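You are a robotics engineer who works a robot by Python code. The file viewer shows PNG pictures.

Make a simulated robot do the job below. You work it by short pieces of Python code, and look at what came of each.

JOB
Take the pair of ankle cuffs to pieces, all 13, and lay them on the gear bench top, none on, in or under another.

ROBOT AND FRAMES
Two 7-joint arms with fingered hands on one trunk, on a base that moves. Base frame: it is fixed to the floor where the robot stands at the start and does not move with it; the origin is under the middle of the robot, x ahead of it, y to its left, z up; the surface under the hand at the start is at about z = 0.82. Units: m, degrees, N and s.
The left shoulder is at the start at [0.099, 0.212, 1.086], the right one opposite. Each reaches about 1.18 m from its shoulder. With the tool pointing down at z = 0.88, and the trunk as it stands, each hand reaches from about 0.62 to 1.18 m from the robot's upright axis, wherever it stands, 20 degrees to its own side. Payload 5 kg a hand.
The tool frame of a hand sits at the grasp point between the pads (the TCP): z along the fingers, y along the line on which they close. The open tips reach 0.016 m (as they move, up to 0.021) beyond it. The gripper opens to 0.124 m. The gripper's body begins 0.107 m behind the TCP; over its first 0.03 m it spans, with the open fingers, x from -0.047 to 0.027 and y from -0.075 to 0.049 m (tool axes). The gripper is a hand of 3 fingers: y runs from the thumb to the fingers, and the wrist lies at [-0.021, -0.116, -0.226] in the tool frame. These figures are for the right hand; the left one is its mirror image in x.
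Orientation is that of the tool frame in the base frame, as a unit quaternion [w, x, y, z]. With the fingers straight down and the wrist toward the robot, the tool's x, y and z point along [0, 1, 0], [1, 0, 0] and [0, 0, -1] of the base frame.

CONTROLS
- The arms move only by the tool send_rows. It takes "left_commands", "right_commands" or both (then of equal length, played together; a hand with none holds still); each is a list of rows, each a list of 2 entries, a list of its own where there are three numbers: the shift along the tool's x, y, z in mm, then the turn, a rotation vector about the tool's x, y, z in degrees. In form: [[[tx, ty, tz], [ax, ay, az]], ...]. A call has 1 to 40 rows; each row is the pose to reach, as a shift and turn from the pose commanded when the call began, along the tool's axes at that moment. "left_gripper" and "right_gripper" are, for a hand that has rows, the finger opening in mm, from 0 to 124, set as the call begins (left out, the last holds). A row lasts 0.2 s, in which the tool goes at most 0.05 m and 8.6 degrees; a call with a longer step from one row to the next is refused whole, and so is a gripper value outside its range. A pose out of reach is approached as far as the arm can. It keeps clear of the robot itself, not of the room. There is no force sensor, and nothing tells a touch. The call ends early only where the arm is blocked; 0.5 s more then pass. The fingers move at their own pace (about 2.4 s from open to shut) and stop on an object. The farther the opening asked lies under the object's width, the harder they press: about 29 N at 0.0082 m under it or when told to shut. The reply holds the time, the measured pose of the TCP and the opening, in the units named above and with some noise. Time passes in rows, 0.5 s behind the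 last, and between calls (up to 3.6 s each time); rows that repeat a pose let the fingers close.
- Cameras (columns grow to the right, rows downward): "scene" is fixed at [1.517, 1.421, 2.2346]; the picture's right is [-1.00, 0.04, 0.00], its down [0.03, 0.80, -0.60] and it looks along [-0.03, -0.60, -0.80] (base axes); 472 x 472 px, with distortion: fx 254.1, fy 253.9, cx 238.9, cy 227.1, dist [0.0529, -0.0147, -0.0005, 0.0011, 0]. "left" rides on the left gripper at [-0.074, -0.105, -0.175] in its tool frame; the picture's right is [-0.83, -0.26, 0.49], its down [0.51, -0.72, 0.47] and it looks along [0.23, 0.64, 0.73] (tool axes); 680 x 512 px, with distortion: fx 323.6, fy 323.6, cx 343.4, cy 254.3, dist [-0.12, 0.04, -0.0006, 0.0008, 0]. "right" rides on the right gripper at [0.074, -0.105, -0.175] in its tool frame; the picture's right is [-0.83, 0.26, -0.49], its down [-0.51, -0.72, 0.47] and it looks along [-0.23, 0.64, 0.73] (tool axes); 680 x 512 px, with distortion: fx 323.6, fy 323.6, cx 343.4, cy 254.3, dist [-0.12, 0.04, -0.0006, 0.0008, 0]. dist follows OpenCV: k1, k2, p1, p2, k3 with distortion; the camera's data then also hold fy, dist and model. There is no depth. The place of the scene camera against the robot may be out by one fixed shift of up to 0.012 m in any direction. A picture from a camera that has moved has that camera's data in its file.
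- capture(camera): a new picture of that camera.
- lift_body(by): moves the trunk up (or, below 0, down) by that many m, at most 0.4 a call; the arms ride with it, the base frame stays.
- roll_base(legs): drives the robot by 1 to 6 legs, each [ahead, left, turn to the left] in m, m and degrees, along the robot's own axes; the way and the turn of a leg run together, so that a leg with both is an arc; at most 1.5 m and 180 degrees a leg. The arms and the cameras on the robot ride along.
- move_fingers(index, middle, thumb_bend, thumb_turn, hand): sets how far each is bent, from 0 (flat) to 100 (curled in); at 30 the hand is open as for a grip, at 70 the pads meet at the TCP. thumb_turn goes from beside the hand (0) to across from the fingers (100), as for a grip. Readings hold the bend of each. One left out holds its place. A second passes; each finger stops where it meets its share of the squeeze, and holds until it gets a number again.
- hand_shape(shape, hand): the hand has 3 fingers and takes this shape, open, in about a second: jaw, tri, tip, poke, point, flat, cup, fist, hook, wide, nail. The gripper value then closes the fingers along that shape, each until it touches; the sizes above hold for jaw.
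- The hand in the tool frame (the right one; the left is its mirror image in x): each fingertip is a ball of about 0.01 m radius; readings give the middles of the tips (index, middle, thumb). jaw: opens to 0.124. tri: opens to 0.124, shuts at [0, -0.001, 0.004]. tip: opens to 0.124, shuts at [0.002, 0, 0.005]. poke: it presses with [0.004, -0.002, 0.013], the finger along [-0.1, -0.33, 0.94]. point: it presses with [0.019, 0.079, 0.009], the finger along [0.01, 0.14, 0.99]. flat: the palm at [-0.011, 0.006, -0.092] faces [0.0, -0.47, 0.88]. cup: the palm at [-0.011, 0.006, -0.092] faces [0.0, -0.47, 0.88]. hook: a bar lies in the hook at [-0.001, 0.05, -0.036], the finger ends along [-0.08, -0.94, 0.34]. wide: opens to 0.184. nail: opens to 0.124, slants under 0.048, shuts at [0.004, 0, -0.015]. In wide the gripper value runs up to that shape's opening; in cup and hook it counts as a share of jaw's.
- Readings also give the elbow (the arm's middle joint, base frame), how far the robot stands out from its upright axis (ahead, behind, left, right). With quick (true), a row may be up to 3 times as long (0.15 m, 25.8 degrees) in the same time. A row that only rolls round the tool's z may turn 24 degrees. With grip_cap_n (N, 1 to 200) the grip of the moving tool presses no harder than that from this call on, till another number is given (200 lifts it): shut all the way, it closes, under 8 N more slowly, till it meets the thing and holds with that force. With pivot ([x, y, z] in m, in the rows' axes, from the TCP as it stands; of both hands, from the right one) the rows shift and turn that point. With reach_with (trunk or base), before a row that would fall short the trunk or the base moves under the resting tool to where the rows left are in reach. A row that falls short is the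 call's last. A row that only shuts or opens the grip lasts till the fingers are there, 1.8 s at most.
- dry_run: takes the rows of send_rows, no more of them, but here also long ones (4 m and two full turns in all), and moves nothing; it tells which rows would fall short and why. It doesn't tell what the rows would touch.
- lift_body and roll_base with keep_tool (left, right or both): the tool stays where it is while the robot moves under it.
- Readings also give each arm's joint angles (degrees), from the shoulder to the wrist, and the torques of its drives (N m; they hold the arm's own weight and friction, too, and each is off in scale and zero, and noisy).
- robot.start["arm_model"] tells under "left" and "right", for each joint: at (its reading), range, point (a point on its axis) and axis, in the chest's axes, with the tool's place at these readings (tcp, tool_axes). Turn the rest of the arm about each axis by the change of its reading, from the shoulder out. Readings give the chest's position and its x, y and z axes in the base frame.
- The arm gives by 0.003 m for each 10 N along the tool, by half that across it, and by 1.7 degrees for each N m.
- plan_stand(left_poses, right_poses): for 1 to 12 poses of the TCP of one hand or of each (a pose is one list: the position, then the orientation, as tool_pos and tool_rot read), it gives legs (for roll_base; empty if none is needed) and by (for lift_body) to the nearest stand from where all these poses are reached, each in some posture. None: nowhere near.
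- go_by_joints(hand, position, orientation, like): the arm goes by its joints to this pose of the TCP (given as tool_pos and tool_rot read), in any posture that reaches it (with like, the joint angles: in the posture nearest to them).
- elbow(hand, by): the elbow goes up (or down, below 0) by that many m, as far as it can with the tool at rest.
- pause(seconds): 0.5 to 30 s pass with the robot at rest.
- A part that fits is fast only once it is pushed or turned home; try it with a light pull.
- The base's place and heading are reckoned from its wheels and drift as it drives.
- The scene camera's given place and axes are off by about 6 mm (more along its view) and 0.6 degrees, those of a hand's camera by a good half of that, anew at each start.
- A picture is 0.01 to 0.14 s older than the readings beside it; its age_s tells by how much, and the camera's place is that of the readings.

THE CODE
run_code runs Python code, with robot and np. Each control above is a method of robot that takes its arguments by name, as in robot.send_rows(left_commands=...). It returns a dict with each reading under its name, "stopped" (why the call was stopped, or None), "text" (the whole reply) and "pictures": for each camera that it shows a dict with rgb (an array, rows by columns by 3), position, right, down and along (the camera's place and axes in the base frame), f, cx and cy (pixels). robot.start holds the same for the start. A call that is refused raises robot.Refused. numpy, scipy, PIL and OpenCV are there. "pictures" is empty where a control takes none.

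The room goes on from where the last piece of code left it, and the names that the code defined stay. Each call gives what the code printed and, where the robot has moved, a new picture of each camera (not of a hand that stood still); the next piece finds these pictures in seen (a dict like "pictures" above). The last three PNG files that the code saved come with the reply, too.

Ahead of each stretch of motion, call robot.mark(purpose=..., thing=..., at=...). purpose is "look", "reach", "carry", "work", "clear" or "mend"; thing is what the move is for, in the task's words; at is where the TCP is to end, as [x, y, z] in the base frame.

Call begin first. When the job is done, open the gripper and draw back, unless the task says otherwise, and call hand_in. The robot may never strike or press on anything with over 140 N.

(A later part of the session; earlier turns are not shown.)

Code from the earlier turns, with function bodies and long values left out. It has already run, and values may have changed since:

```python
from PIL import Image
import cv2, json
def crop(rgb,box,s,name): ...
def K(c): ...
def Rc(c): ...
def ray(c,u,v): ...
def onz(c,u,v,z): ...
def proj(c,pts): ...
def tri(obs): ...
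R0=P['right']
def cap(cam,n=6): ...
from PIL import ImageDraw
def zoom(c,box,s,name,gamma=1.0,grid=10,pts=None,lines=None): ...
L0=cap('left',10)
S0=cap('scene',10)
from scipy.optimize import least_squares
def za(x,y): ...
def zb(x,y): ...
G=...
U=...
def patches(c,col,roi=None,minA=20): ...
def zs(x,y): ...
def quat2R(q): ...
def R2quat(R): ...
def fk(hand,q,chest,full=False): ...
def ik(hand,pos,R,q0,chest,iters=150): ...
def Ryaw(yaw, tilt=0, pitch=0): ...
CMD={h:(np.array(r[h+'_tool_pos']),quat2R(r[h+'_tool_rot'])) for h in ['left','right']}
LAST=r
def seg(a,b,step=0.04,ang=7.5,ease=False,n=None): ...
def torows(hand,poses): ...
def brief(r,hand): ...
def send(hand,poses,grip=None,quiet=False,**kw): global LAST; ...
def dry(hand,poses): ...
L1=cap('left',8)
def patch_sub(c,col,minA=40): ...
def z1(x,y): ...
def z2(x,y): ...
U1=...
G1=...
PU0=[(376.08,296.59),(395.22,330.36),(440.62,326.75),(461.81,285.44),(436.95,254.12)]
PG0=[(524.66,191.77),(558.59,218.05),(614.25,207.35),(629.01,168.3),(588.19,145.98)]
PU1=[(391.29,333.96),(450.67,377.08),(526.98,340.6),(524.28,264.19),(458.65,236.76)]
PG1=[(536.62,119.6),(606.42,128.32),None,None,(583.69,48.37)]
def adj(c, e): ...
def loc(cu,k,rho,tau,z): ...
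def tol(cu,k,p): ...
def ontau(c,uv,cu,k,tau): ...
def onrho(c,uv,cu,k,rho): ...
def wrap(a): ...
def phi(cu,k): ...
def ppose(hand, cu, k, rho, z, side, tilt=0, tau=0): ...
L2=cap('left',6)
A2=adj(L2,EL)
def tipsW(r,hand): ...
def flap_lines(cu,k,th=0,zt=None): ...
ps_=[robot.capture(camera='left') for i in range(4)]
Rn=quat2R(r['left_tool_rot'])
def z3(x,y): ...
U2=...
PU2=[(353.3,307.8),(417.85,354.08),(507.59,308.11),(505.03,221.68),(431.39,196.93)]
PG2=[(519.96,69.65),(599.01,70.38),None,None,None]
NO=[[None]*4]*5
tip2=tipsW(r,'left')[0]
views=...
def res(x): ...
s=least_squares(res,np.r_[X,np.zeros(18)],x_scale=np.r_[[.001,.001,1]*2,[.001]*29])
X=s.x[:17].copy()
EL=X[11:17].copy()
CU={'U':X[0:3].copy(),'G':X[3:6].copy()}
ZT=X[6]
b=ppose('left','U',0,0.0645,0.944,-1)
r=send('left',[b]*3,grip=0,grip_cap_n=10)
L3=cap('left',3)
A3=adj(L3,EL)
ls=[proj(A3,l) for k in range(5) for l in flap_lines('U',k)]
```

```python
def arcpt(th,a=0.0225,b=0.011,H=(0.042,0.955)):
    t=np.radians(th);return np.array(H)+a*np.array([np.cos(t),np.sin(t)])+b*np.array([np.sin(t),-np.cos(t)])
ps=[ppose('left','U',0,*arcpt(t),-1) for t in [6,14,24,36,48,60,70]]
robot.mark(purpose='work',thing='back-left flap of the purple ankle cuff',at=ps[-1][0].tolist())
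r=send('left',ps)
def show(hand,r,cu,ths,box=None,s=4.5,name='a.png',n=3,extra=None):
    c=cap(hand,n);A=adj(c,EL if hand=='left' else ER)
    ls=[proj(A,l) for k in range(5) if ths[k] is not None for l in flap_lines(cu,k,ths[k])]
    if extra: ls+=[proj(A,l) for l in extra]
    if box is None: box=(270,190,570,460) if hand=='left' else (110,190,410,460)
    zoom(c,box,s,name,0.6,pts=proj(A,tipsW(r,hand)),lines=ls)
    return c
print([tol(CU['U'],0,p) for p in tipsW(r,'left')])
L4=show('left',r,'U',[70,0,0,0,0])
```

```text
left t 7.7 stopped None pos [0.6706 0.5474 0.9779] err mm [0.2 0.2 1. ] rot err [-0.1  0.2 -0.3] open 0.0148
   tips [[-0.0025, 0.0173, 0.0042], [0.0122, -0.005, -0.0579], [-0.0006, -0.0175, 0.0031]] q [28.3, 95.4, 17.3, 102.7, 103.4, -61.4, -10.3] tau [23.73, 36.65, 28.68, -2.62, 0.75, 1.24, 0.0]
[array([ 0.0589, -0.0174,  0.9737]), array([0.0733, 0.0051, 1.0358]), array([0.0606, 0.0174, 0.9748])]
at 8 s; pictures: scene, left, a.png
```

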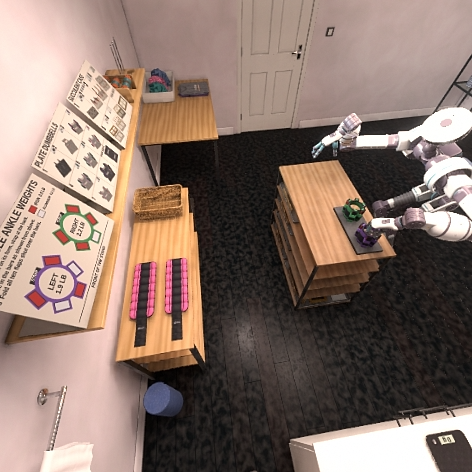

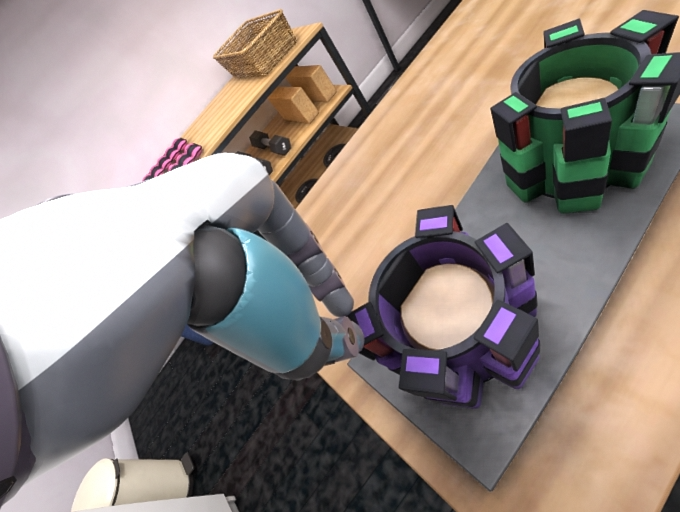

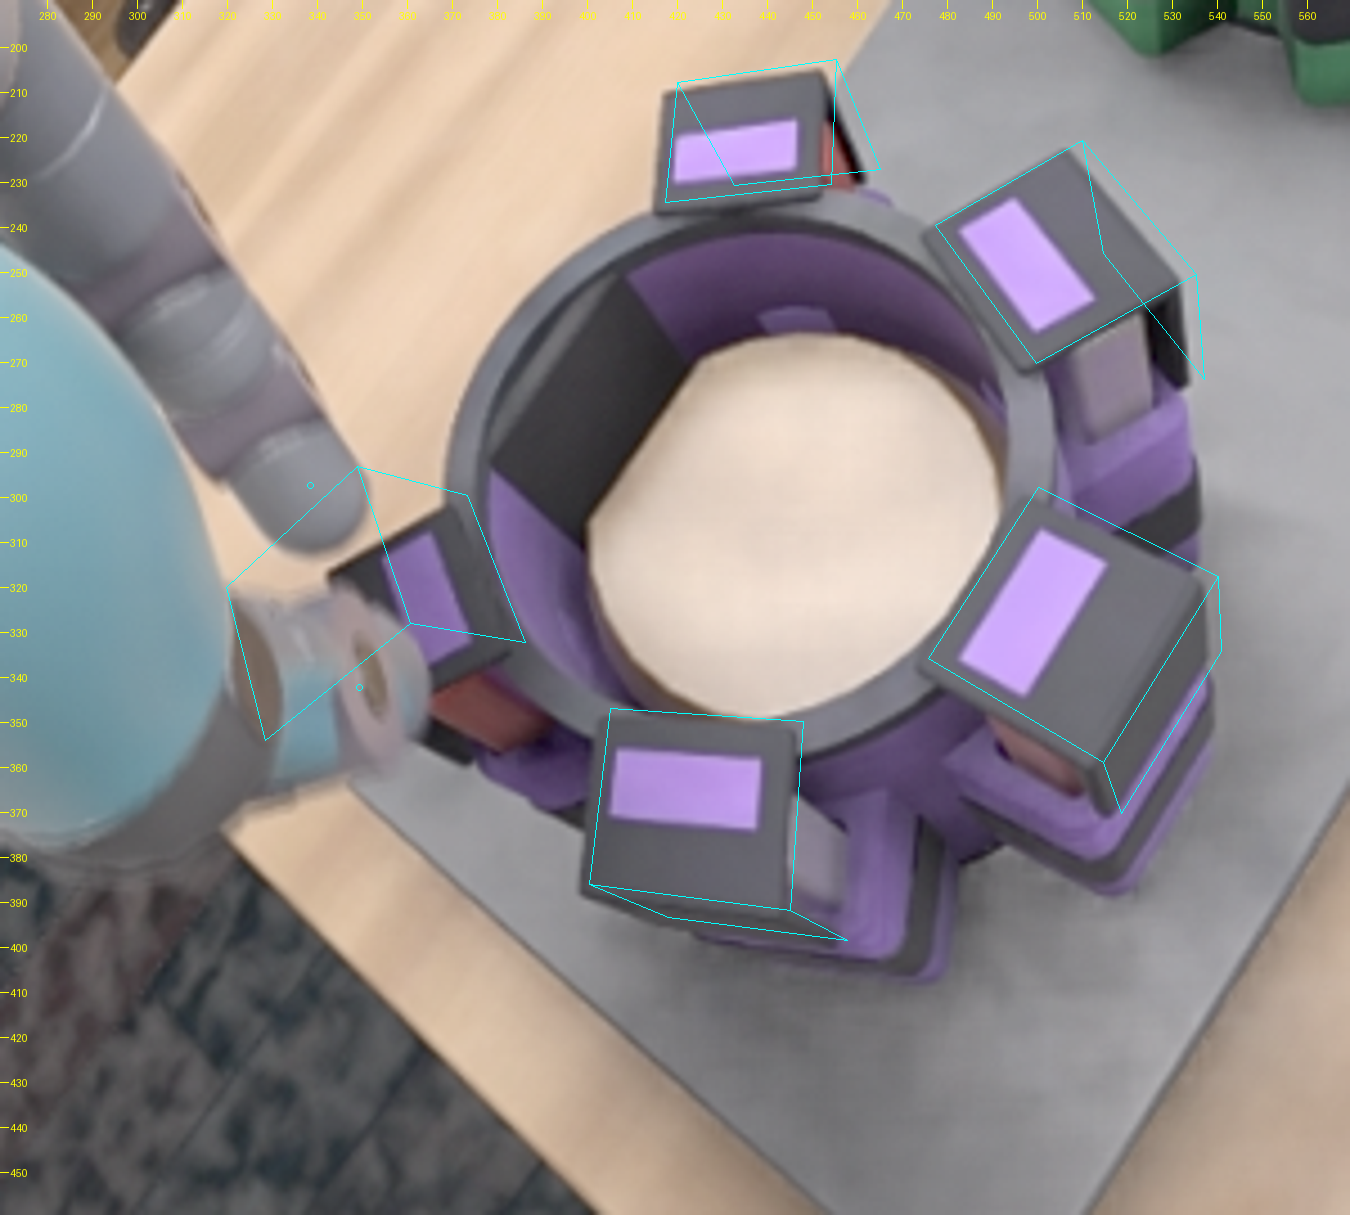

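```python
L4=cap('left',10)
zoom(L4,(485,85,625,220),9,'a.png',0.45)
zoom(L2,(400,170,560,300),8,'b.png',0.45)
zoom(L4,(540,5,680,135),9,'c.png',0.45)
```

```text
at 8 s; pictures: a.png, b.png, c.png
```

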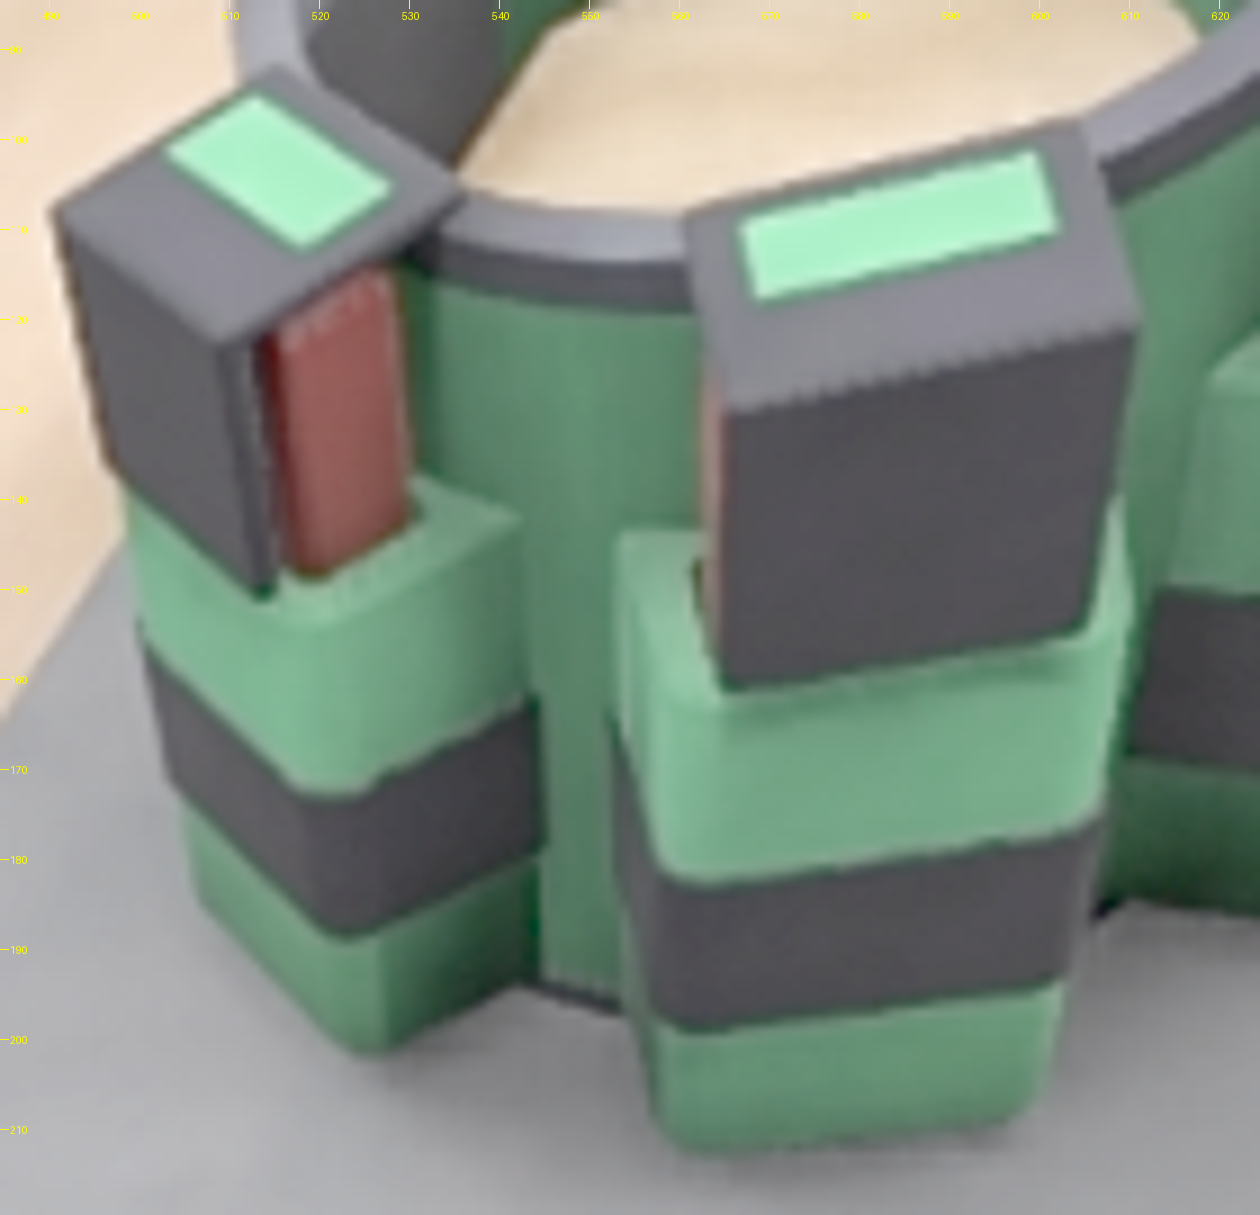

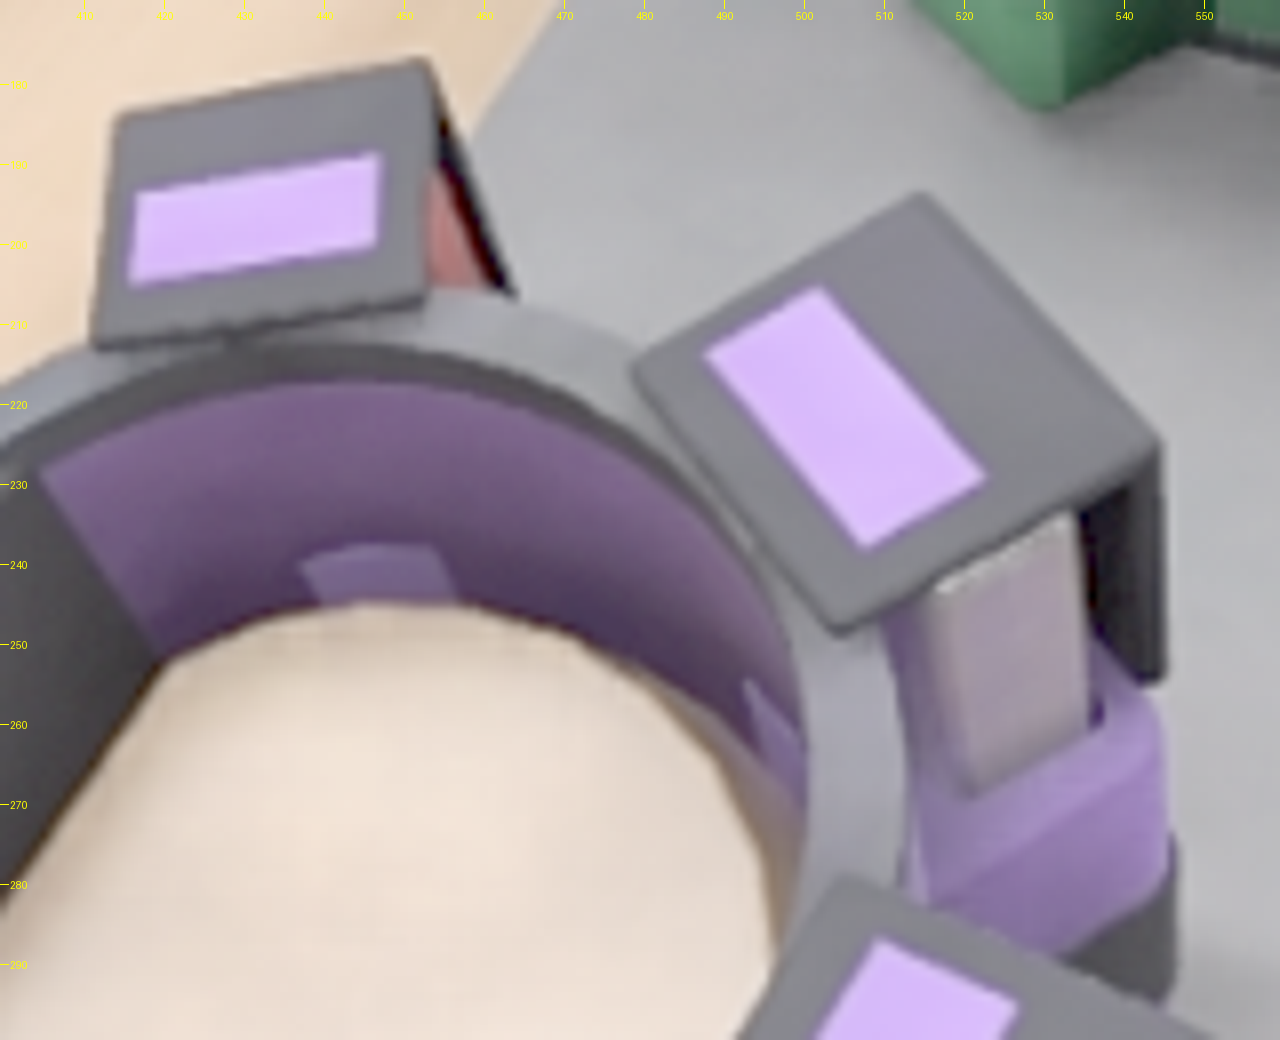

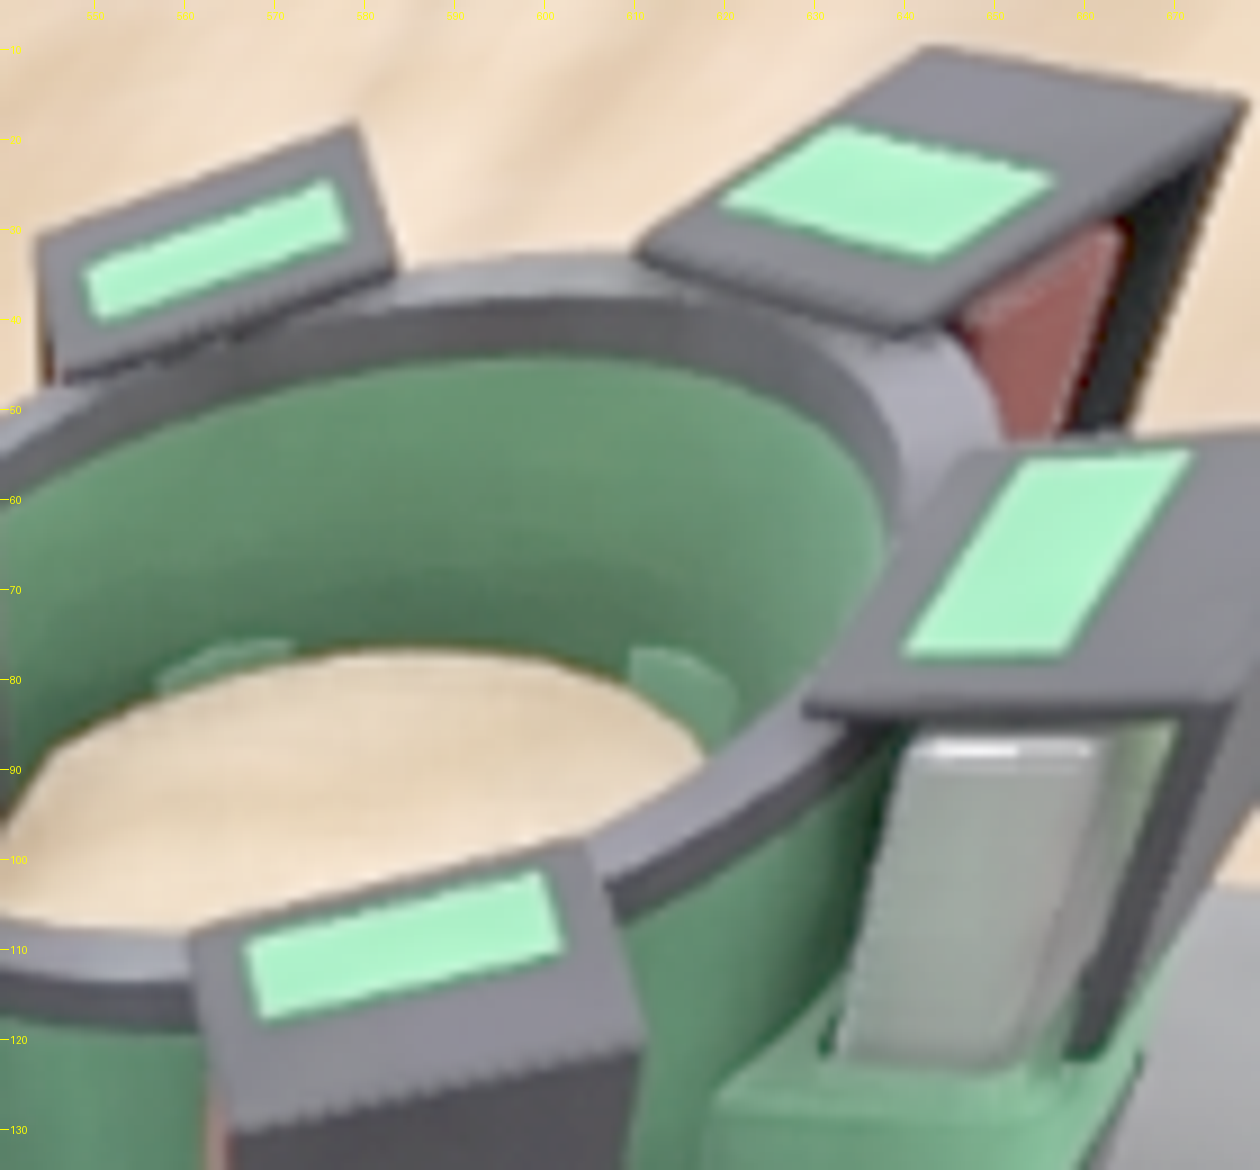

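```python
def presid(c,E=None):
    A=adj(c,EL if E is None else E)
    for cu in 'UG':
        pp=np.array([p for p,a in patch_sub(c,cu)])
        if len(pp)==0: continue
        out=[]
        for k in range(5):
            q=proj(A,loc(CU[cu],k,0.0507,0,ZT+0.0003))[0];d=pp-q;i=np.argmin(np.linalg.norm(d,axis=1))
            out.append(d[i].round(1).tolist() if np.linalg.norm(d[i])<12 else None)
        print(cu,out)
for c in [L0,L1,L2,L3,L4]: presid(c);print()
print(L4['position'],seen['left']['position'],L4['age_s'],seen['left']['age_s'])
presid(r['pictures']['left']) if 'left' in r['pictures'] else print(r['pictures'].keys())
```

```text
U [[0.1, 0.4], [0.3, 0.2], [0.5, 0.0], [0.2, 0.1], [0.3, 0.0]]
G [[0.3, -0.0], [0.6, -0.2], [0.5, -0.2], [0.6, -0.1], [0.4, -0.2]]

U [[-1.7, -0.5], [-1.9, -0.7], [-2.6, -0.5], [-2.1, -0.1], [-1.8, -0.3]]
G [[-1.7, 0.2], [-1.9, 0.0], [-8.0, 2.9], [-1.9, 0.7], [-1.5, 0.3]]

U [None, [1.2, -0.2], [0.9, -0.3], [1.1, -0.3], [0.6, -0.7]]
G [[0.8, -0.9], [1.6, -1.5], None, None, None]

U [None, [0.3, -2.1], [-0.3, -2.1], [0.0, -1.8], [-0.3, -1.9]]
G [[-0.2, -1.6], [0.2, -2.3], [-6.3, 1.5], None, None]

U [None, [-2.1, 1.9], [-3.1, 1.5], [-3.1, 1.5], [-3.0, 1.5]]
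G [[-1.0, 0.1], [-0.8, -0.2], [-0.9, -0.3], [-0.7, 0.1], [-0.7, -0.0]]

[0.5445 0.5226 1.1516] [0.5445 0.5226 1.1516] 0.023 0.023
dict_keys([])
at 8 s; pictures: none, as the robot has not moved
```

```python
def refit(c,cu,ks,E=None,apply=True,pp=None):
    A=adj(c,EL if E is None else E)
    if pp is None: pp=np.array([p for p,a in patch_sub(c,cu)])
    obs=[]
    for k in ks:
        q=proj(A,loc(CU[cu],k,0.0507,0,ZT+0.0003))[0];d=np.linalg.norm(pp-q,axis=1)
        if d.min()<10: obs.append((k,pp[d.argmin()]))
    f=lambda x:np.r_[np.concatenate([proj(A,loc(x,k,0.0507,0,ZT+0.0003))[0]-p for k,p in obs]),(x[2]-CU[cu][2])*0.2]
    s=least_squares(f,CU[cu],x_scale=[.001,.001,1]);print('refit',cu,len(obs),s.x,'delta',s.x-CU[cu],'rms',np.sqrt(np.mean(s.fun**2)).round(2))
    if apply: CU[cu]=s.x
    return s.x
refit(L4,'U',[1,2,3,4],apply=False);refit(L4,'G',[0,1,2,3,4],apply=False)
CU['U'][:2]+=np.array([-0.0005,0.0015])
a=ppose('left','U',0,0.0635,0.974,-1);b=ppose('left','U',0,0.0635,0.9515,-1)
robot.mark(purpose='mend',thing='back-left flap of the purple ankle cuff',at=b[0].tolist())
r=send('left',seg(CMD['left'],a,n=3)+seg(a,b,n=3,ease=True),grip=42)
r=send('left',[b]*2,grip=0,grip_cap_n=10)
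print([tol(CU['U'],0,p) for p in tipsW(r,'left')])
HO=np.array([0.0645,0.921])
def arco(th,p0):
    t=np.radians(th);d=np.array(p0)-HO
    return HO+np.array([d[0]*np.cos(t)+d[1]*np.sin(t),-d[0]*np.sin(t)+d[1]*np.cos(t)])
ps=[ppose('left','U',0,*arco(t,(0.0635,0.9515)),-1) for t in [5,12,20,28]]
robot.mark(purpose='work',thing='back-left flap of the purple ankle cuff',at=ps[-1][0].tolist())
r=send('left',ps)
L5=show('left',r,'U',[0,0,0,0,0])
```

```text
refit U 4 [0.6465 0.4934 6.6952] delta [0.0007 0.002  0.4556] rms 0.16
refit G 5 [0.6692 0.2819 6.3238] delta [ 0.0005 -0.      0.0292] rms 0.18
left t 9.6 stopped None pos [0.6721 0.5532 0.9558] err mm [ 0.8  1.3 -0.2] rot err [-0.1  0.2 -0.3] open 0.0398
   tips [[-0.0011, 0.0312, 0.0049], [0.0125, -0.0036, -0.0569], [-0.0004, -0.0315, 0.0044]] q [27.7, 94.2, 16.5, 102.6, 102.3, -60.3, -11.1] tau [25.24, 35.11, 29.92, -1.26, 0.52, 1.38, -0.05]
left t 11.6 stopped None pos [0.6726 0.5516 0.9564] err mm [ 1.3 -0.3  0.4] rot err [-0.1  0.2 -0.3] open 0.0226
   tips [[-0.0019, 0.0217, 0.0045], [0.0128, -0.0033, -0.0665], [0.0003, -0.021, 0.0034]] q [27.8, 94.0, 16.5, 102.7, 102.0, -60.4, -10.9] tau [24.13, 35.44, 29.05, -0.68, 0.82, 0.63, -0.05]
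[array([ 0.063 , -0.023 ,  0.9519]), array([0.0773, 0.0022, 1.0229]), array([0.065 , 0.0197, 0.953 ])]
left t 12.9 stopped None pos [0.6778 0.5633 0.9522] err mm [ 0.7 -1.8 -0.7] rot err [-0.1  0.2 -0.2] open 0.0236
   tips [[-0.0019, 0.0217, 0.0045], [0.0132, -0.003, -0.0712], [0.0003, -0.021, 0.0034]] q [26.4, 95.1, 16.4, 100.6, 104.1, -59.2, -13.4] tau [23.2, 36.21, 28.54, -2.74, 0.23, 0.71, -0.1]
at 13 s; pictures: scene, left, a.png
```

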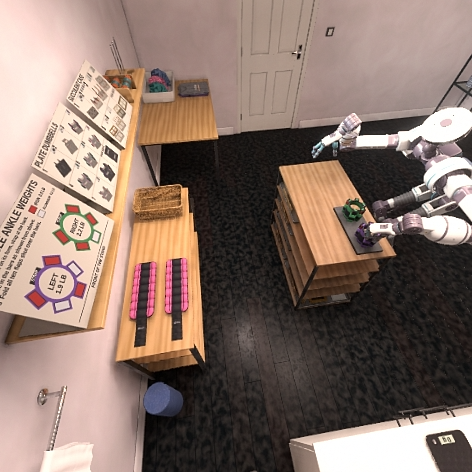

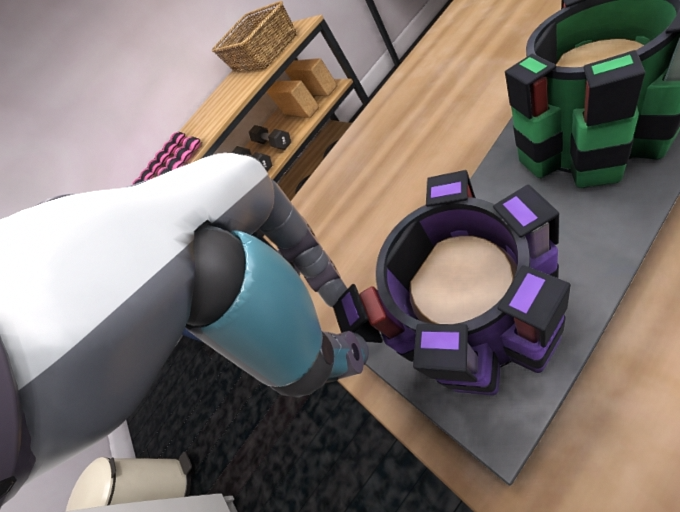

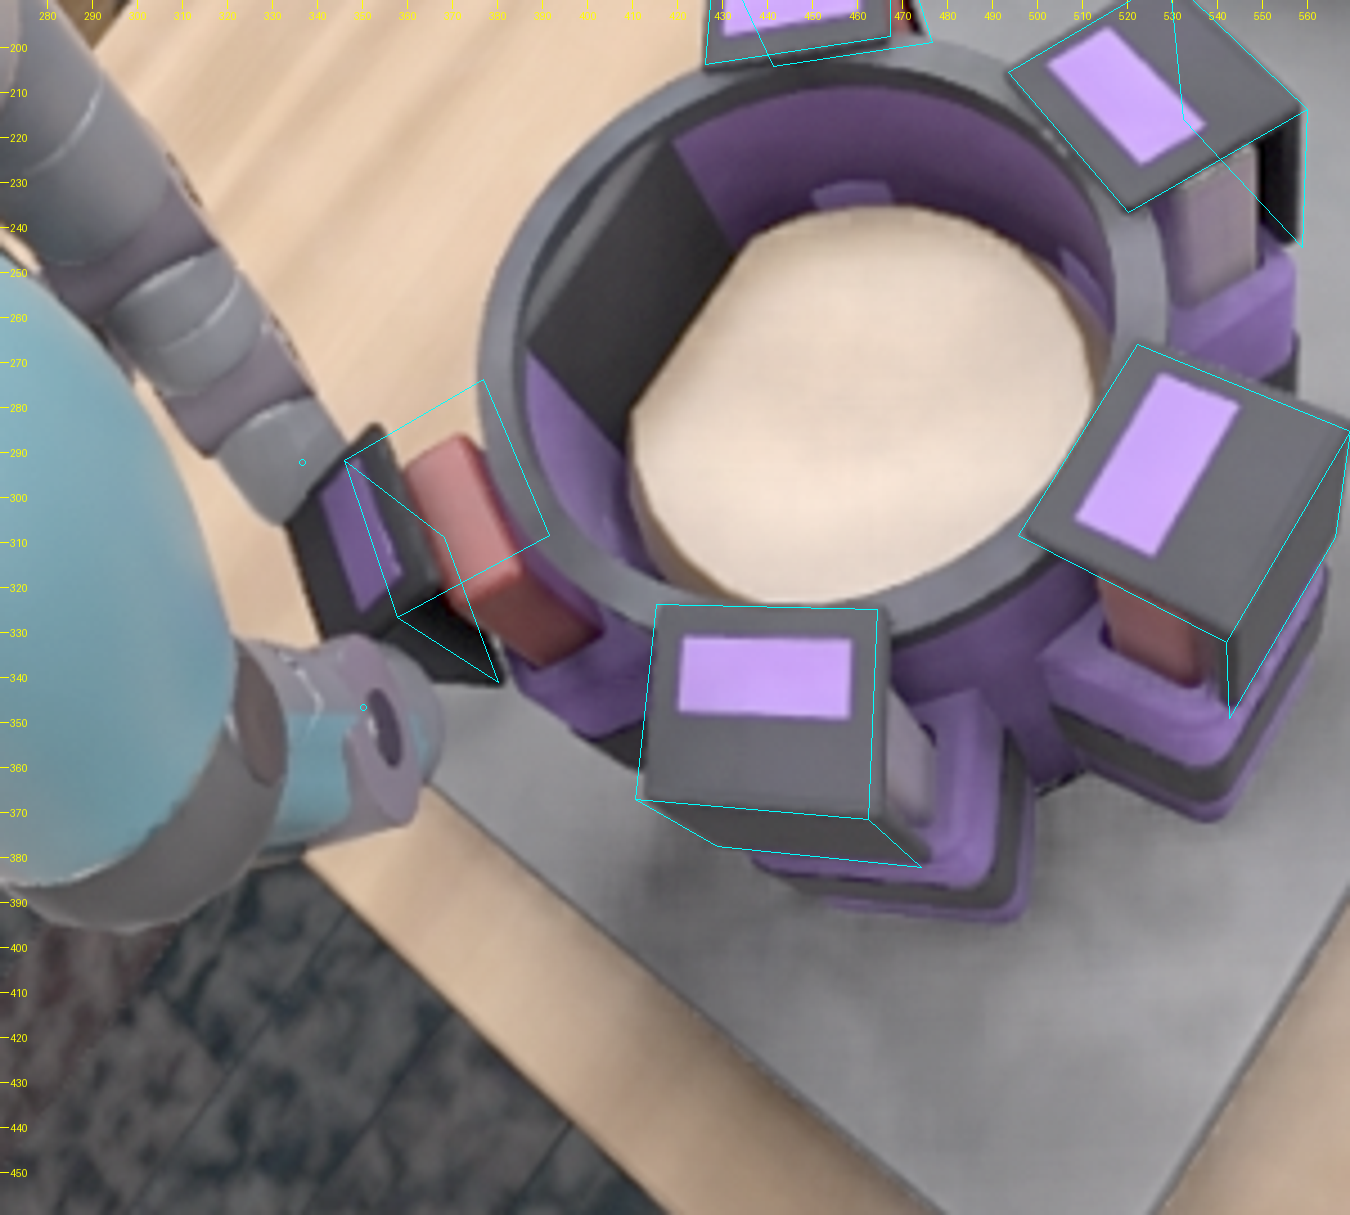

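```python
def flap_lines(cu,k,th=0):
    w=0.0135
    def P_(rho,z,tau):
        q=arco(th,(rho,z));return loc(CU[cu],k,q[0],tau,q[1])
    return [[P_(0.0415,ZT,-w),P_(0.0415,ZT,w),P_(0.0656,ZT,w),P_(0.0656,ZT,-w),P_(0.0415,ZT,-w)],[P_(0.0656,ZT,w),P_(0.0656,0.922,w),P_(0.0656,0.922,-w),P_(0.0656,ZT,-w)]]
ps=[ppose('left','U',0,*arco(t,(0.0635,0.9515)),-1) for t in [38,52,66,77,84]]
robot.mark(purpose='work',thing='back-left flap of the purple ankle cuff',at=ps[-1][0].tolist())
r=send('left',ps)
print([tol(CU['U'],0,p) for p in tipsW(r,'left')])
L6=show('left',r,'U',[80,0,0,0,0],box=(280,230,480,420),s=6)
```

```text
left t 14.3 stopped None pos [0.6852 0.5814 0.9303] err mm [1.3 0.9 0.6] rot err [-0.2  0.3 -0.3] open 0.0243
   tips [[-0.0017, 0.0212, 0.0048], [0.0132, -0.003, -0.0712], [0.0003, -0.021, 0.0034]] q [23.7, 95.6, 15.8, 98.3, 105.6, -56.4, -16.5] tau [23.94, 34.59, 28.6, 0.58, 1.35, 0.08, 0.14]
[array([ 0.0955, -0.0221,  0.9256]), array([0.1099, 0.0025, 1.0016]), array([0.0973, 0.0202, 0.9268])]
at 14 s; pictures: scene, left, a.png
```

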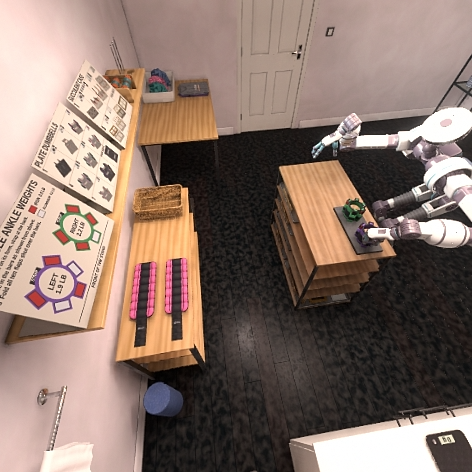

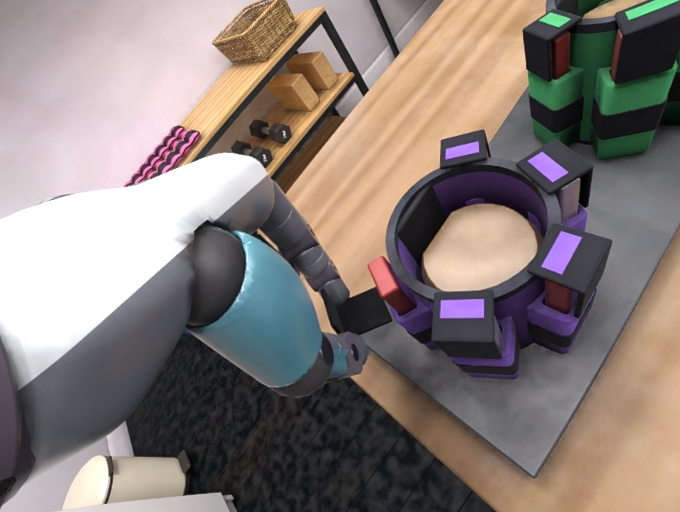

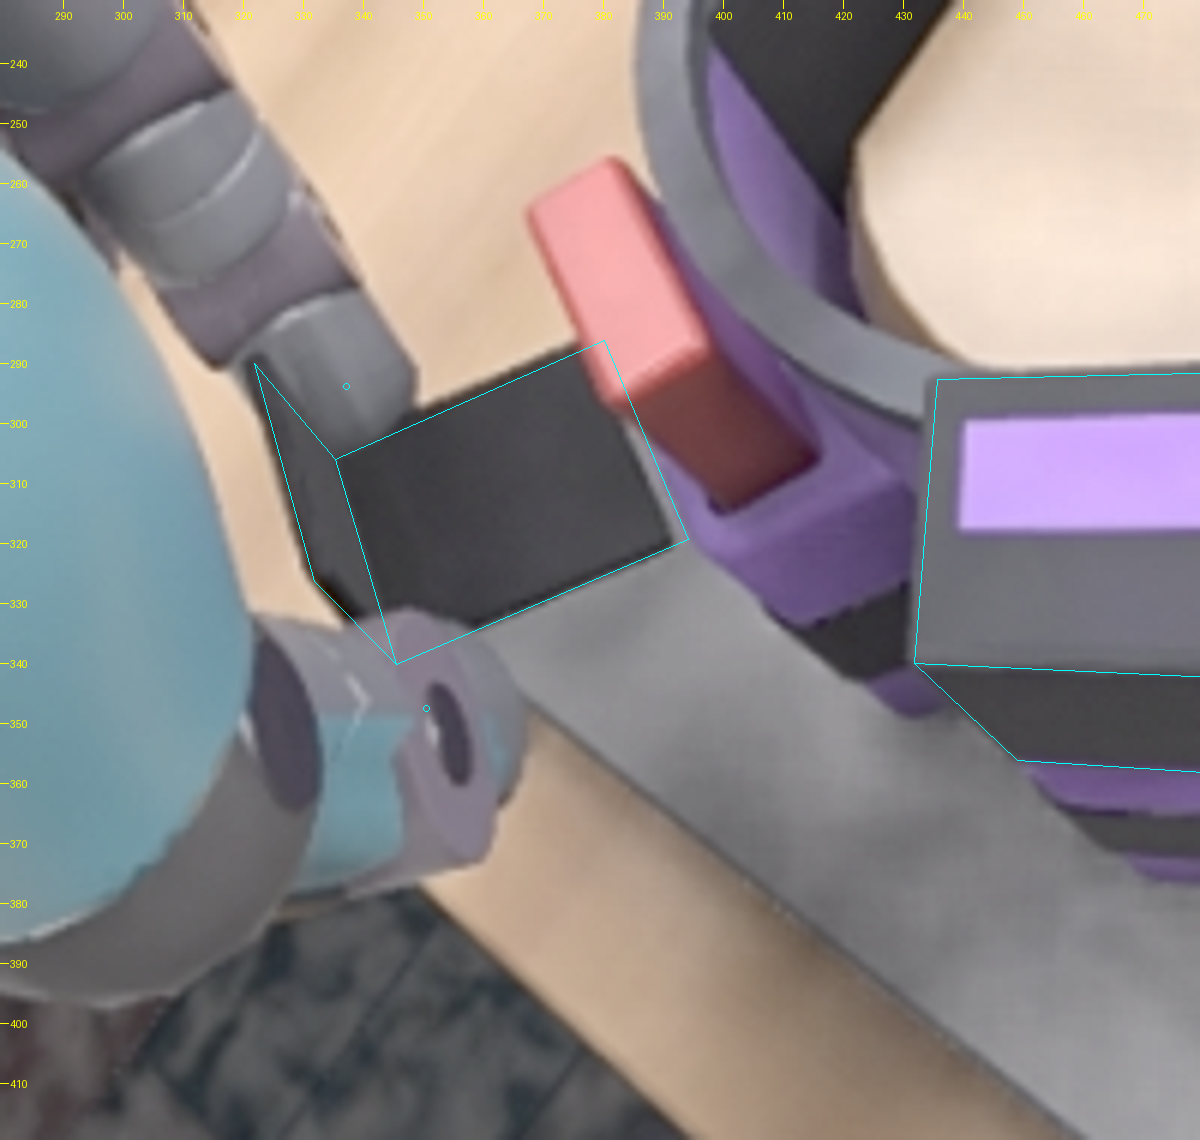

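```python
A6=adj(L6,EL)
for z in [0.948,0.950,0.952]:
    print([tol(CU['U'],0,onz(A6,280+x/6-.5,230+y/6-.5,z)).round(4).tolist() for x,y in [(525,209),(617,153),(713,350),(617,410)]])
refit(L6,'U',[1,2,3,4],apply=False)
print(LAST['chest position'],LAST['chest axes'])
chest=(np.array(LAST['chest position']),np.array(LAST['chest axes']).T)
for hand,cu in [('left','U'),('left','G'),('right','G')]:
    for k in range(5):
        for side in [-1,1]:
            yaw=wrap(phi(cu,k)+90*side)
            if (hand=='left' and not -100<yaw<100) or (hand=='right' and not -30<yaw<160): continue
            out=[]
            for tilt,z in [(0,0.95),(40,0.936),(40,1.03)]:
                p,R=ppose(hand,cu,k,0.055,z,side,-tilt)
                q,e=ik(hand,p,R,LAST[hand+'_joint angles'],chest,30)
                out.append((float(round(e,1)),q.round().astype(int).tolist()))
            print(hand,cu,k,side,round(yaw),out)
print(ppose('left','U',0,0.055,0.936,-1,-40)[1][:,2],ppose('left','U',0,0.055,0.936,1,-40)[1][:,2])
```

```text
[[0.0617, -0.0145, 0.948], [0.0505, -0.0147, 0.948], [0.0501, 0.0112, 0.948], [0.0609, 0.0119, 0.948]]
[[0.0613, -0.0129, 0.95], [0.0502, -0.0132, 0.95], [0.0497, 0.0124, 0.95], [0.0604, 0.013, 0.95]]
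[[0.0608, -0.0114, 0.952], [0.0498, -0.0116, 0.952], [0.0494, 0.0136, 0.952], [0.0599, 0.0142, 0.952]]
refit U 4 [0.6469 0.4925 7.3725] delta [ 0.0016 -0.0003  1.133 ] rms 0.52
[0.082, -0.0003, 1.0982] [[0.8073, 0.0, -0.5902], [0.0, 1.0, -0.0001], [0.5902, 0.0001, 0.8073]]
left U 0 -1 -24 [(0.0, [30, 94, 15, 104, 102, -60, -10]), (0.0, [35, 84, 10, 125, 49, -69, 1]), (0.0, [38, 95, 13, 123, 61, -67, 2])]
left U 1 -1 36 [(0.0, [50, 104, -10, 123, 69, -73, 73]), (0.0, [11, 137, 8, 120, 72, -80, 78]), (0.0, [16, 129, 18, 118, 73, -93, 66])]
left U 2 -1 96 [(0.0, [18, 138, 6, 121, 96, -81, 138]), (0.0, [-3, 144, 14, 98, 114, -103, 106]), (0.0, [3, 144, 16, 96, 114, -111, 101])]
left U 2 1 -84 [(0.0, [17, 101, 22, 100, 136, -78, -73]), (0.0, [-13, 122, 26, 78, 161, -100, -71]), (0.0, [-7, 122, 30, 76, 162, -107, -65])]
left U 3 1 -24 [(0.0, [38, 89, 12, 119, 92, -66, 6]), (0.0, [48, 80, -2, 100, 125, -71, -3]), (0.0, [66, 79, -8, 98, 124, -79, 6])]
left U 4 1 36 [(0.0, [21, 131, 6, 121, 77, -53, 91]), (0.0, [26, 70, 25, 125, 61, -64, 78]), (0.0, [30, 79, 28, 123, 70, -67, 80])]
left G 0 -1 -24 [(0.0, [8, 116, 27, 118, 96, -42, 21]), (0.0, [5, 131, 25, 132, 47, -59, 54]), (0.0, [11, 128, 32, 130, 61, -63, 40])]
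left G 1 -1 36 [(0.0, [15, 134, 19, 131, 76, -63, 107]), (0.0, [-9, 145, 40, 119, 82, -100, 90]), (0.0, [-1, 145, 41, 117, 88, -102, 82])]
left G 2 -1 96 [(0.0, [158, 48, -116, 121, 96, -114, 162]), (1.5, [-18, 146, 43, 100, 121, -114, 129]), (4.1, [-6, 146, 40, 101, 125, -114, 124])]
left G 2 1 -84 [(0.0, [-13, 111, 53, 114, 132, -61, -52]), (0.0, [-27, 125, 52, 91, 158, -85, -51]), (0.0, [-34, 122, 75, 90, 153, -94, -37])]
left G 3 1 -24 [(0.0, [5, 121, 34, 128, 85, -43, 42]), (0.0, [-7, 109, 37, 115, 139, -35, 2]), (0.0, [6, 112, 32, 114, 145, -40, 4])]
left G 4 1 36 [(0.0, [-1, 140, 37, 123, 79, -70, 110]), (0.0, [6, 122, 22, 135, 38, -44, 147]), (0.0, [18, 124, 21, 133, 57, -42, 136])]
right G 0 -1 -24 [(0.0, [134, -11, -86, 80, 62, -108, 109]), (0.0, [102, -1, -67, 107, 18, -100, 117]), (0.0, [115, -1, -66, 105, 30, -102, 121])]
right G 0 1 156 [(0.0, [132, -15, -87, 43, 130, -99, -93]), (0.0, [116, 6, -71, 80, 113, -68, -101]), (0.0, [125, 5, -72, 78, 121, -69, -100])]
right G 1 -1 36 [(0.0, [119, 0, -71, 99, 54, -89, 56]), (0.0, [95, 5, -53, 101, 61, -73, 54]), (0.0, [106, 6, -53, 100, 68, -74, 59])]
right G 2 -1 96 [(0.0, [109, 4, -58, 95, 82, -85, -12]), (0.0, [106, -3, -55, 70, 107, -95, -10]), (0.0, [113, -4, -52, 68, 111, -98, -5])]
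right G 3 -1 156 [(0.0, [127, 1, -78, 71, 124, -97, -81]), (2.4, [143, -21, -125, 44, 163, -114, -85]), (4.6, [149, -16, -118, 49, 163, -114, -80])]
right G 3 1 -24 [(0.0, [132, 1, -84, 100, 63, -114, 115]), (0.0, [151, -20, -113, 72, 95, -114, 90]), (0.0, [161, -20, -113, 70, 101, -114, 84])]
right G 4 1 36 [(0.0, [111, 7, -61, 101, 51, -92, 43]), (0.0, [125, -1, -84, 99, 38, -105, 40]), (0.0, [131, -2, -78, 97, 42, -108, 36])]
[ 0.259   0.5883 -0.766 ] [ 0.259   0.5883 -0.766 ]
at 14 s; pictures: none, as the robot has not moved
```

```python
for hand,cu in [('left','U'),('left','G'),('right','G')]:
    for k in range(5):
        for side in [-1,1]:
            yaw=wrap(phi(cu,k)+90*side)
            if (hand=='left' and not -100<yaw<100) or (hand=='right' and not -30<yaw<160): continue
            out=[]
            for tilt,z in [(40,0.936),(40,1.03)]:
                p,R=ppose(hand,cu,k,0.055,z,side,tilt)
                q,e=ik(hand,p,R,LAST[hand+'_joint angles'],chest,30)
                pts=fk(hand,q,chest,True)[2]
                out.append((float(round(e,1)),q.round().astype(int).tolist(),pts[3].round(2).tolist(),pts[5].round(2).tolist()))
            print(hand,cu,k,side,round(yaw),out)
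for yaw in [-84,-24,6,36]:
    for xy in [(0.85,0.58),(0.87,0.35),(0.97,0.55),(0.97,0.3)]:
        q,e=ik('left',np.r_[xy,0.84],Ryaw(yaw),LAST['left_joint angles'],chest,30);pts=fk('left',q,chest,True)[2]
        print(yaw,xy,round(e,1),q.round(),pts[3].round(2),pts[4].round(2),pts[5].round(2))
```

```text
left U 0 -1 -24 [(0.0, [71, 75, -18, 80, 123, -83, -11], [0.2, 0.67, 1.0], [0.63, 0.74, 1.1]), (0.0, [85, 74, -22, 79, 121, -90, -4], [0.23, 0.67, 1.02], [0.63, 0.74, 1.19])]
left U 1 -1 36 [(0.0, [74, 115, -52, 122, 82, -19, 78], [0.01, 0.66, 1.24], [0.42, 0.6, 1.1]), (0.0, [4, 71, 60, 121, 79, -69, 65], [0.05, 0.67, 0.97], [0.42, 0.6, 1.19])]
left U 2 -1 96 [(0.0, [28, 108, 2, 142, 48, -92, 170], [0.15, 0.66, 1.23], [0.44, 0.35, 1.1]), (0.0, [34, 102, 15, 140, 56, -103, 156], [0.14, 0.68, 1.19], [0.44, 0.35, 1.19])]
left U 2 1 -84 [(0.0, [24, 62, 40, 121, 100, -77, -78], [0.08, 0.65, 0.88], [0.45, 0.59, 1.13]), (0.0, [36, 68, 38, 119, 104, -83, -72], [0.13, 0.66, 0.93], [0.45, 0.59, 1.22])]
left U 3 1 -24 [(0.0, [26, 102, 11, 138, 46, -66, 28], [0.15, 0.68, 1.19], [0.46, 0.37, 1.13]), (0.0, [33, 105, 17, 135, 60, -69, 20], [0.14, 0.67, 1.22], [0.46, 0.37, 1.22])]
left U 4 1 36 [(0.0, [-2, 143, 23, 113, 78, -85, 80], [0.36, 0.49, 1.38], [0.66, 0.27, 1.13]), (0.0, [7, 144, 23, 111, 83, -88, 71], [0.32, 0.48, 1.41], [0.66, 0.27, 1.22])]
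left G 0 -1 -24 [(0.0, [-15, 106, 45, 102, 144, -47, -9], [0.23, 0.66, 1.16], [0.65, 0.53, 1.1]), (0.0, [-4, 108, 43, 100, 145, -53, -3], [0.23, 0.66, 1.2], [0.65, 0.53, 1.19])]
left G 1 -1 36 [(0.0, [26, 83, 16, 139, 51, -62, 105], [0.12, 0.69, 1.03], [0.45, 0.39, 1.1]), (0.0, [51, 90, 2, 137, 65, -64, 104], [0.13, 0.69, 1.1], [0.45, 0.39, 1.19])]
left G 2 -1 96 [(5.7, [-43, 116, 82, 142, 53, -114, 171], [0.34, 0.62, 1.13], [0.47, 0.2, 1.11]), (4.7, [-20, 121, 73, 139, 68, -114, 171], [0.33, 0.61, 1.23], [0.47, 0.19, 1.21])]
left G 2 1 -84 [(0.0, [19, 98, 20, 136, 89, -35, -45], [0.15, 0.68, 1.15], [0.47, 0.38, 1.13]), (0.0, [27, 101, 24, 134, 103, -41, -48], [0.15, 0.68, 1.19], [0.47, 0.38, 1.22])]
left G 3 1 -24 [(0.0, [-3, 139, 38, 138, 52, -71, 64], [0.35, 0.51, 1.36], [0.49, 0.16, 1.13]), (0.0, [8, 137, 41, 136, 65, -69, 53], [0.3, 0.52, 1.4], [0.49, 0.16, 1.22])]
left G 4 1 36 [(1.1, [-29, 146, 64, 108, 75, -114, 87], [0.48, 0.45, 1.25], [0.68, 0.07, 1.13]), (1.8, [-19, 146, 63, 107, 81, -114, 81], [0.45, 0.45, 1.31], [0.68, 0.08, 1.22])]
right G 0 -1 -24 [(6.2, [143, -22, -103, 62, 81, -114, 84], [0.51, -0.0, 1.2], [0.62, 0.43, 1.14]), (6.5, [153, -22, -104, 60, 88, -114, 80], [0.49, -0.0, 1.27], [0.61, 0.42, 1.24])]
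right G 0 1 156 [(9.3, [134, -22, -103, 35, 143, -114, -78], [0.53, -0.0, 1.14], [0.8, 0.35, 1.12]), (10.3, [144, -22, -111, 36, 157, -114, -78], [0.51, -0.0, 1.21], [0.79, 0.34, 1.21])]
right G 1 -1 36 [(0.0, [130, -13, -88, 93, 43, -107, 48], [0.56, -0.07, 1.12], [0.47, 0.36, 1.13]), (0.0, [139, -13, -84, 91, 52, -106, 46], [0.54, -0.07, 1.19], [0.47, 0.36, 1.22])]
right G 2 -1 96 [(0.0, [106, 9, -67, 118, 44, -78, -12], [0.55, -0.25, 0.94], [0.5, 0.15, 1.13]), (0.0, [120, 9, -67, 115, 55, -77, -8], [0.57, -0.25, 1.05], [0.5, 0.15, 1.22])]
right G 3 -1 156 [(0.0, [109, 17, -63, 97, 109, -72, -95], [0.55, -0.32, 0.96], [0.7, 0.07, 1.13]), (0.0, [116, 15, -60, 95, 114, -76, -91], [0.56, -0.31, 1.02], [0.7, 0.07, 1.22])]
right G 3 1 -24 [(0.0, [92, 5, -59, 123, 14, -108, 109], [0.5, -0.23, 0.83], [0.47, 0.13, 1.1]), (0.0, [107, 6, -59, 121, 29, -111, 118], [0.56, -0.23, 0.95], [0.47, 0.13, 1.19])]
right G 4 1 36 [(0.0, [92, 10, -43, 98, 66, -77, 42], [0.51, -0.27, 0.84], [0.71, 0.04, 1.1]), (0.0, [101, 9, -42, 97, 71, -81, 47], [0.54, -0.26, 0.91], [0.71, 0.04, 1.19])]
-84 (0.85, 0.58) 0.0 [ -42.  135.   45.   33.  162.  -88. -107.] [0.45 0.53 1.13] [0.58 0.6  1.13] [0.86 0.7  1.07]
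-84 (0.87, 0.35) 0.0 [-33. 138.  44.  63. 159. -65. -89.] [0.46 0.51 1.19] [0.6  0.52 1.16] [0.88 0.47 1.07]
-84 (0.97, 0.55) 5.4 [ -55.  146.   90.   13.  126.  -92. -104.] [0.51 0.45 1.08] [0.63 0.53 1.08] [0.92 0.64 1.07]
-84 (0.97, 0.3) 1.7 [-55. 146.  90.  43. 126. -78. -79.] [0.51 0.45 1.08] [0.66 0.46 1.07] [0.96 0.42 1.07]
-24 (0.85, 0.58) 0.0 [-20. 121.  32.  72. 140. -37. -39.] [0.33 0.61 1.21] [0.47 0.64 1.17] [0.75 0.65 1.07]
-24 (0.87, 0.35) 0.0 [-21. 131.  36.  89. 113. -27.   2.] [0.39 0.56 1.24] [0.53 0.53 1.2 ] [0.77 0.42 1.07]
-24 (0.97, 0.55) 0.0 [-43. 132.  60.  46. 134. -48. -40.] [0.44 0.54 1.13] [0.58 0.59 1.12] [0.87 0.62 1.07]
-24 (0.97, 0.3) 0.0 [-41. 137.  64.  71. 104. -40.   1.] [0.46 0.51 1.15] [0.61 0.49 1.13] [0.87 0.37 1.07]
6 (0.85, 0.58) 0.0 [-16. 120.  30.  83.  96. -33.  25.] [0.32 0.62 1.22] [0.46 0.63 1.18] [0.73 0.59 1.07]
6 (0.87, 0.35) 0.0 [-15. 139.  27.  96.  79. -31.  66.] [0.41 0.51 1.3 ] [0.53 0.48 1.23] [0.75 0.36 1.07]
6 (0.97, 0.55) 0.0 [-34. 132.  46.  61. 107. -37.  15.] [0.42 0.55 1.18] [0.57 0.58 1.15] [0.85 0.56 1.07]
6 (0.97, 0.3) 0.0 [-39. 138.  62.  78.  76. -48.  52.] [0.47 0.5  1.17] [0.61 0.46 1.14] [0.85 0.31 1.07]
36 (0.85, 0.58) 0.0 [ -9. 141.   4.  86.  91. -28.  77.] [0.39 0.51 1.33] [0.51 0.53 1.26] [0.74 0.53 1.07]
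36 (0.87, 0.35) 0.0 [-16. 145.  28.  96.  76. -50.  98.] [0.44 0.47 1.31] [0.56 0.43 1.24] [0.76 0.3  1.07]
36 (0.97, 0.55) 0.0 [-29. 138.  35.  64.  90. -44.  63.] [0.45 0.51 1.22] [0.59 0.53 1.18] [0.86 0.5  1.07]
36 (0.97, 0.3) 0.0 [-35. 146.  54.  77.  73. -62.  86.] [0.5  0.45 1.2 ] [0.63 0.41 1.17] [0.86 0.25 1.07]
at 14 s; pictures: none, as the robot has not moved
```

```python
ZB=0.823
def ortho(c,z,x0=0.4,x1=1.2,y0=-0.45,y1=0.75,res=0.001):
    xs=np.arange(x1,x0,-res);ys=np.arange(y1,y0,-res)
    YY,XX=np.meshgrid(ys,xs);pts=np.c_[XX.ravel(),YY.ravel(),np.full(XX.size,z)]
    q=(pts-c['position'])@Rc(c).T; xn=q[:,0]/q[:,2];yn=q[:,1]/q[:,2];r2=xn**2+yn**2;k1,k2,p1,p2,_=c['dist']
    f=1+k1*r2+k2*r2**2;u=c['f']*(xn*f+2*p1*xn*yn+p2*(r2+2*xn**2))+c['cx'];v=c['fy']*(yn*f+p1*(r2+2*yn**2)+2*p2*xn*yn)+c['cy']
    u[q[:,2]<0.01]=-9
    im=cv2.remap(c['rgb'],u.reshape(XX.shape).astype(np.float32),v.reshape(XX.shape).astype(np.float32),cv2.INTER_CUBIC)
    im=Image.fromarray(im);d=ImageDraw.Draw(im)
    for x in np.arange(np.ceil(x0*10)/10,x1,0.1):
        for y in np.arange(np.ceil(y0*10)/10,y1,0.1):
            a,b=(y1-y)/res,(x1-x)/res;d.line([a-4,b,a+4,b],fill=(0,255,255));d.line([a,b-4,a,b+4],fill=(0,255,255))
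        d.text((2,(x1-x)/res-5),'%.1f'%x,fill=(255,255,0))
    for y in np.arange(np.ceil(y0*10)/10,y1,0.1): d.text(((y1-y)/res-8,2),'%.1f'%y,fill=(255,255,0))
    return im
ortho(adj(L0,EL),ZB).save('a.png');ortho(S0,ZB).save('b.png');ortho(R0,ZB).save('c.png')
```

```text
at 14 s; pictures: a.png, b.png, c.png
```

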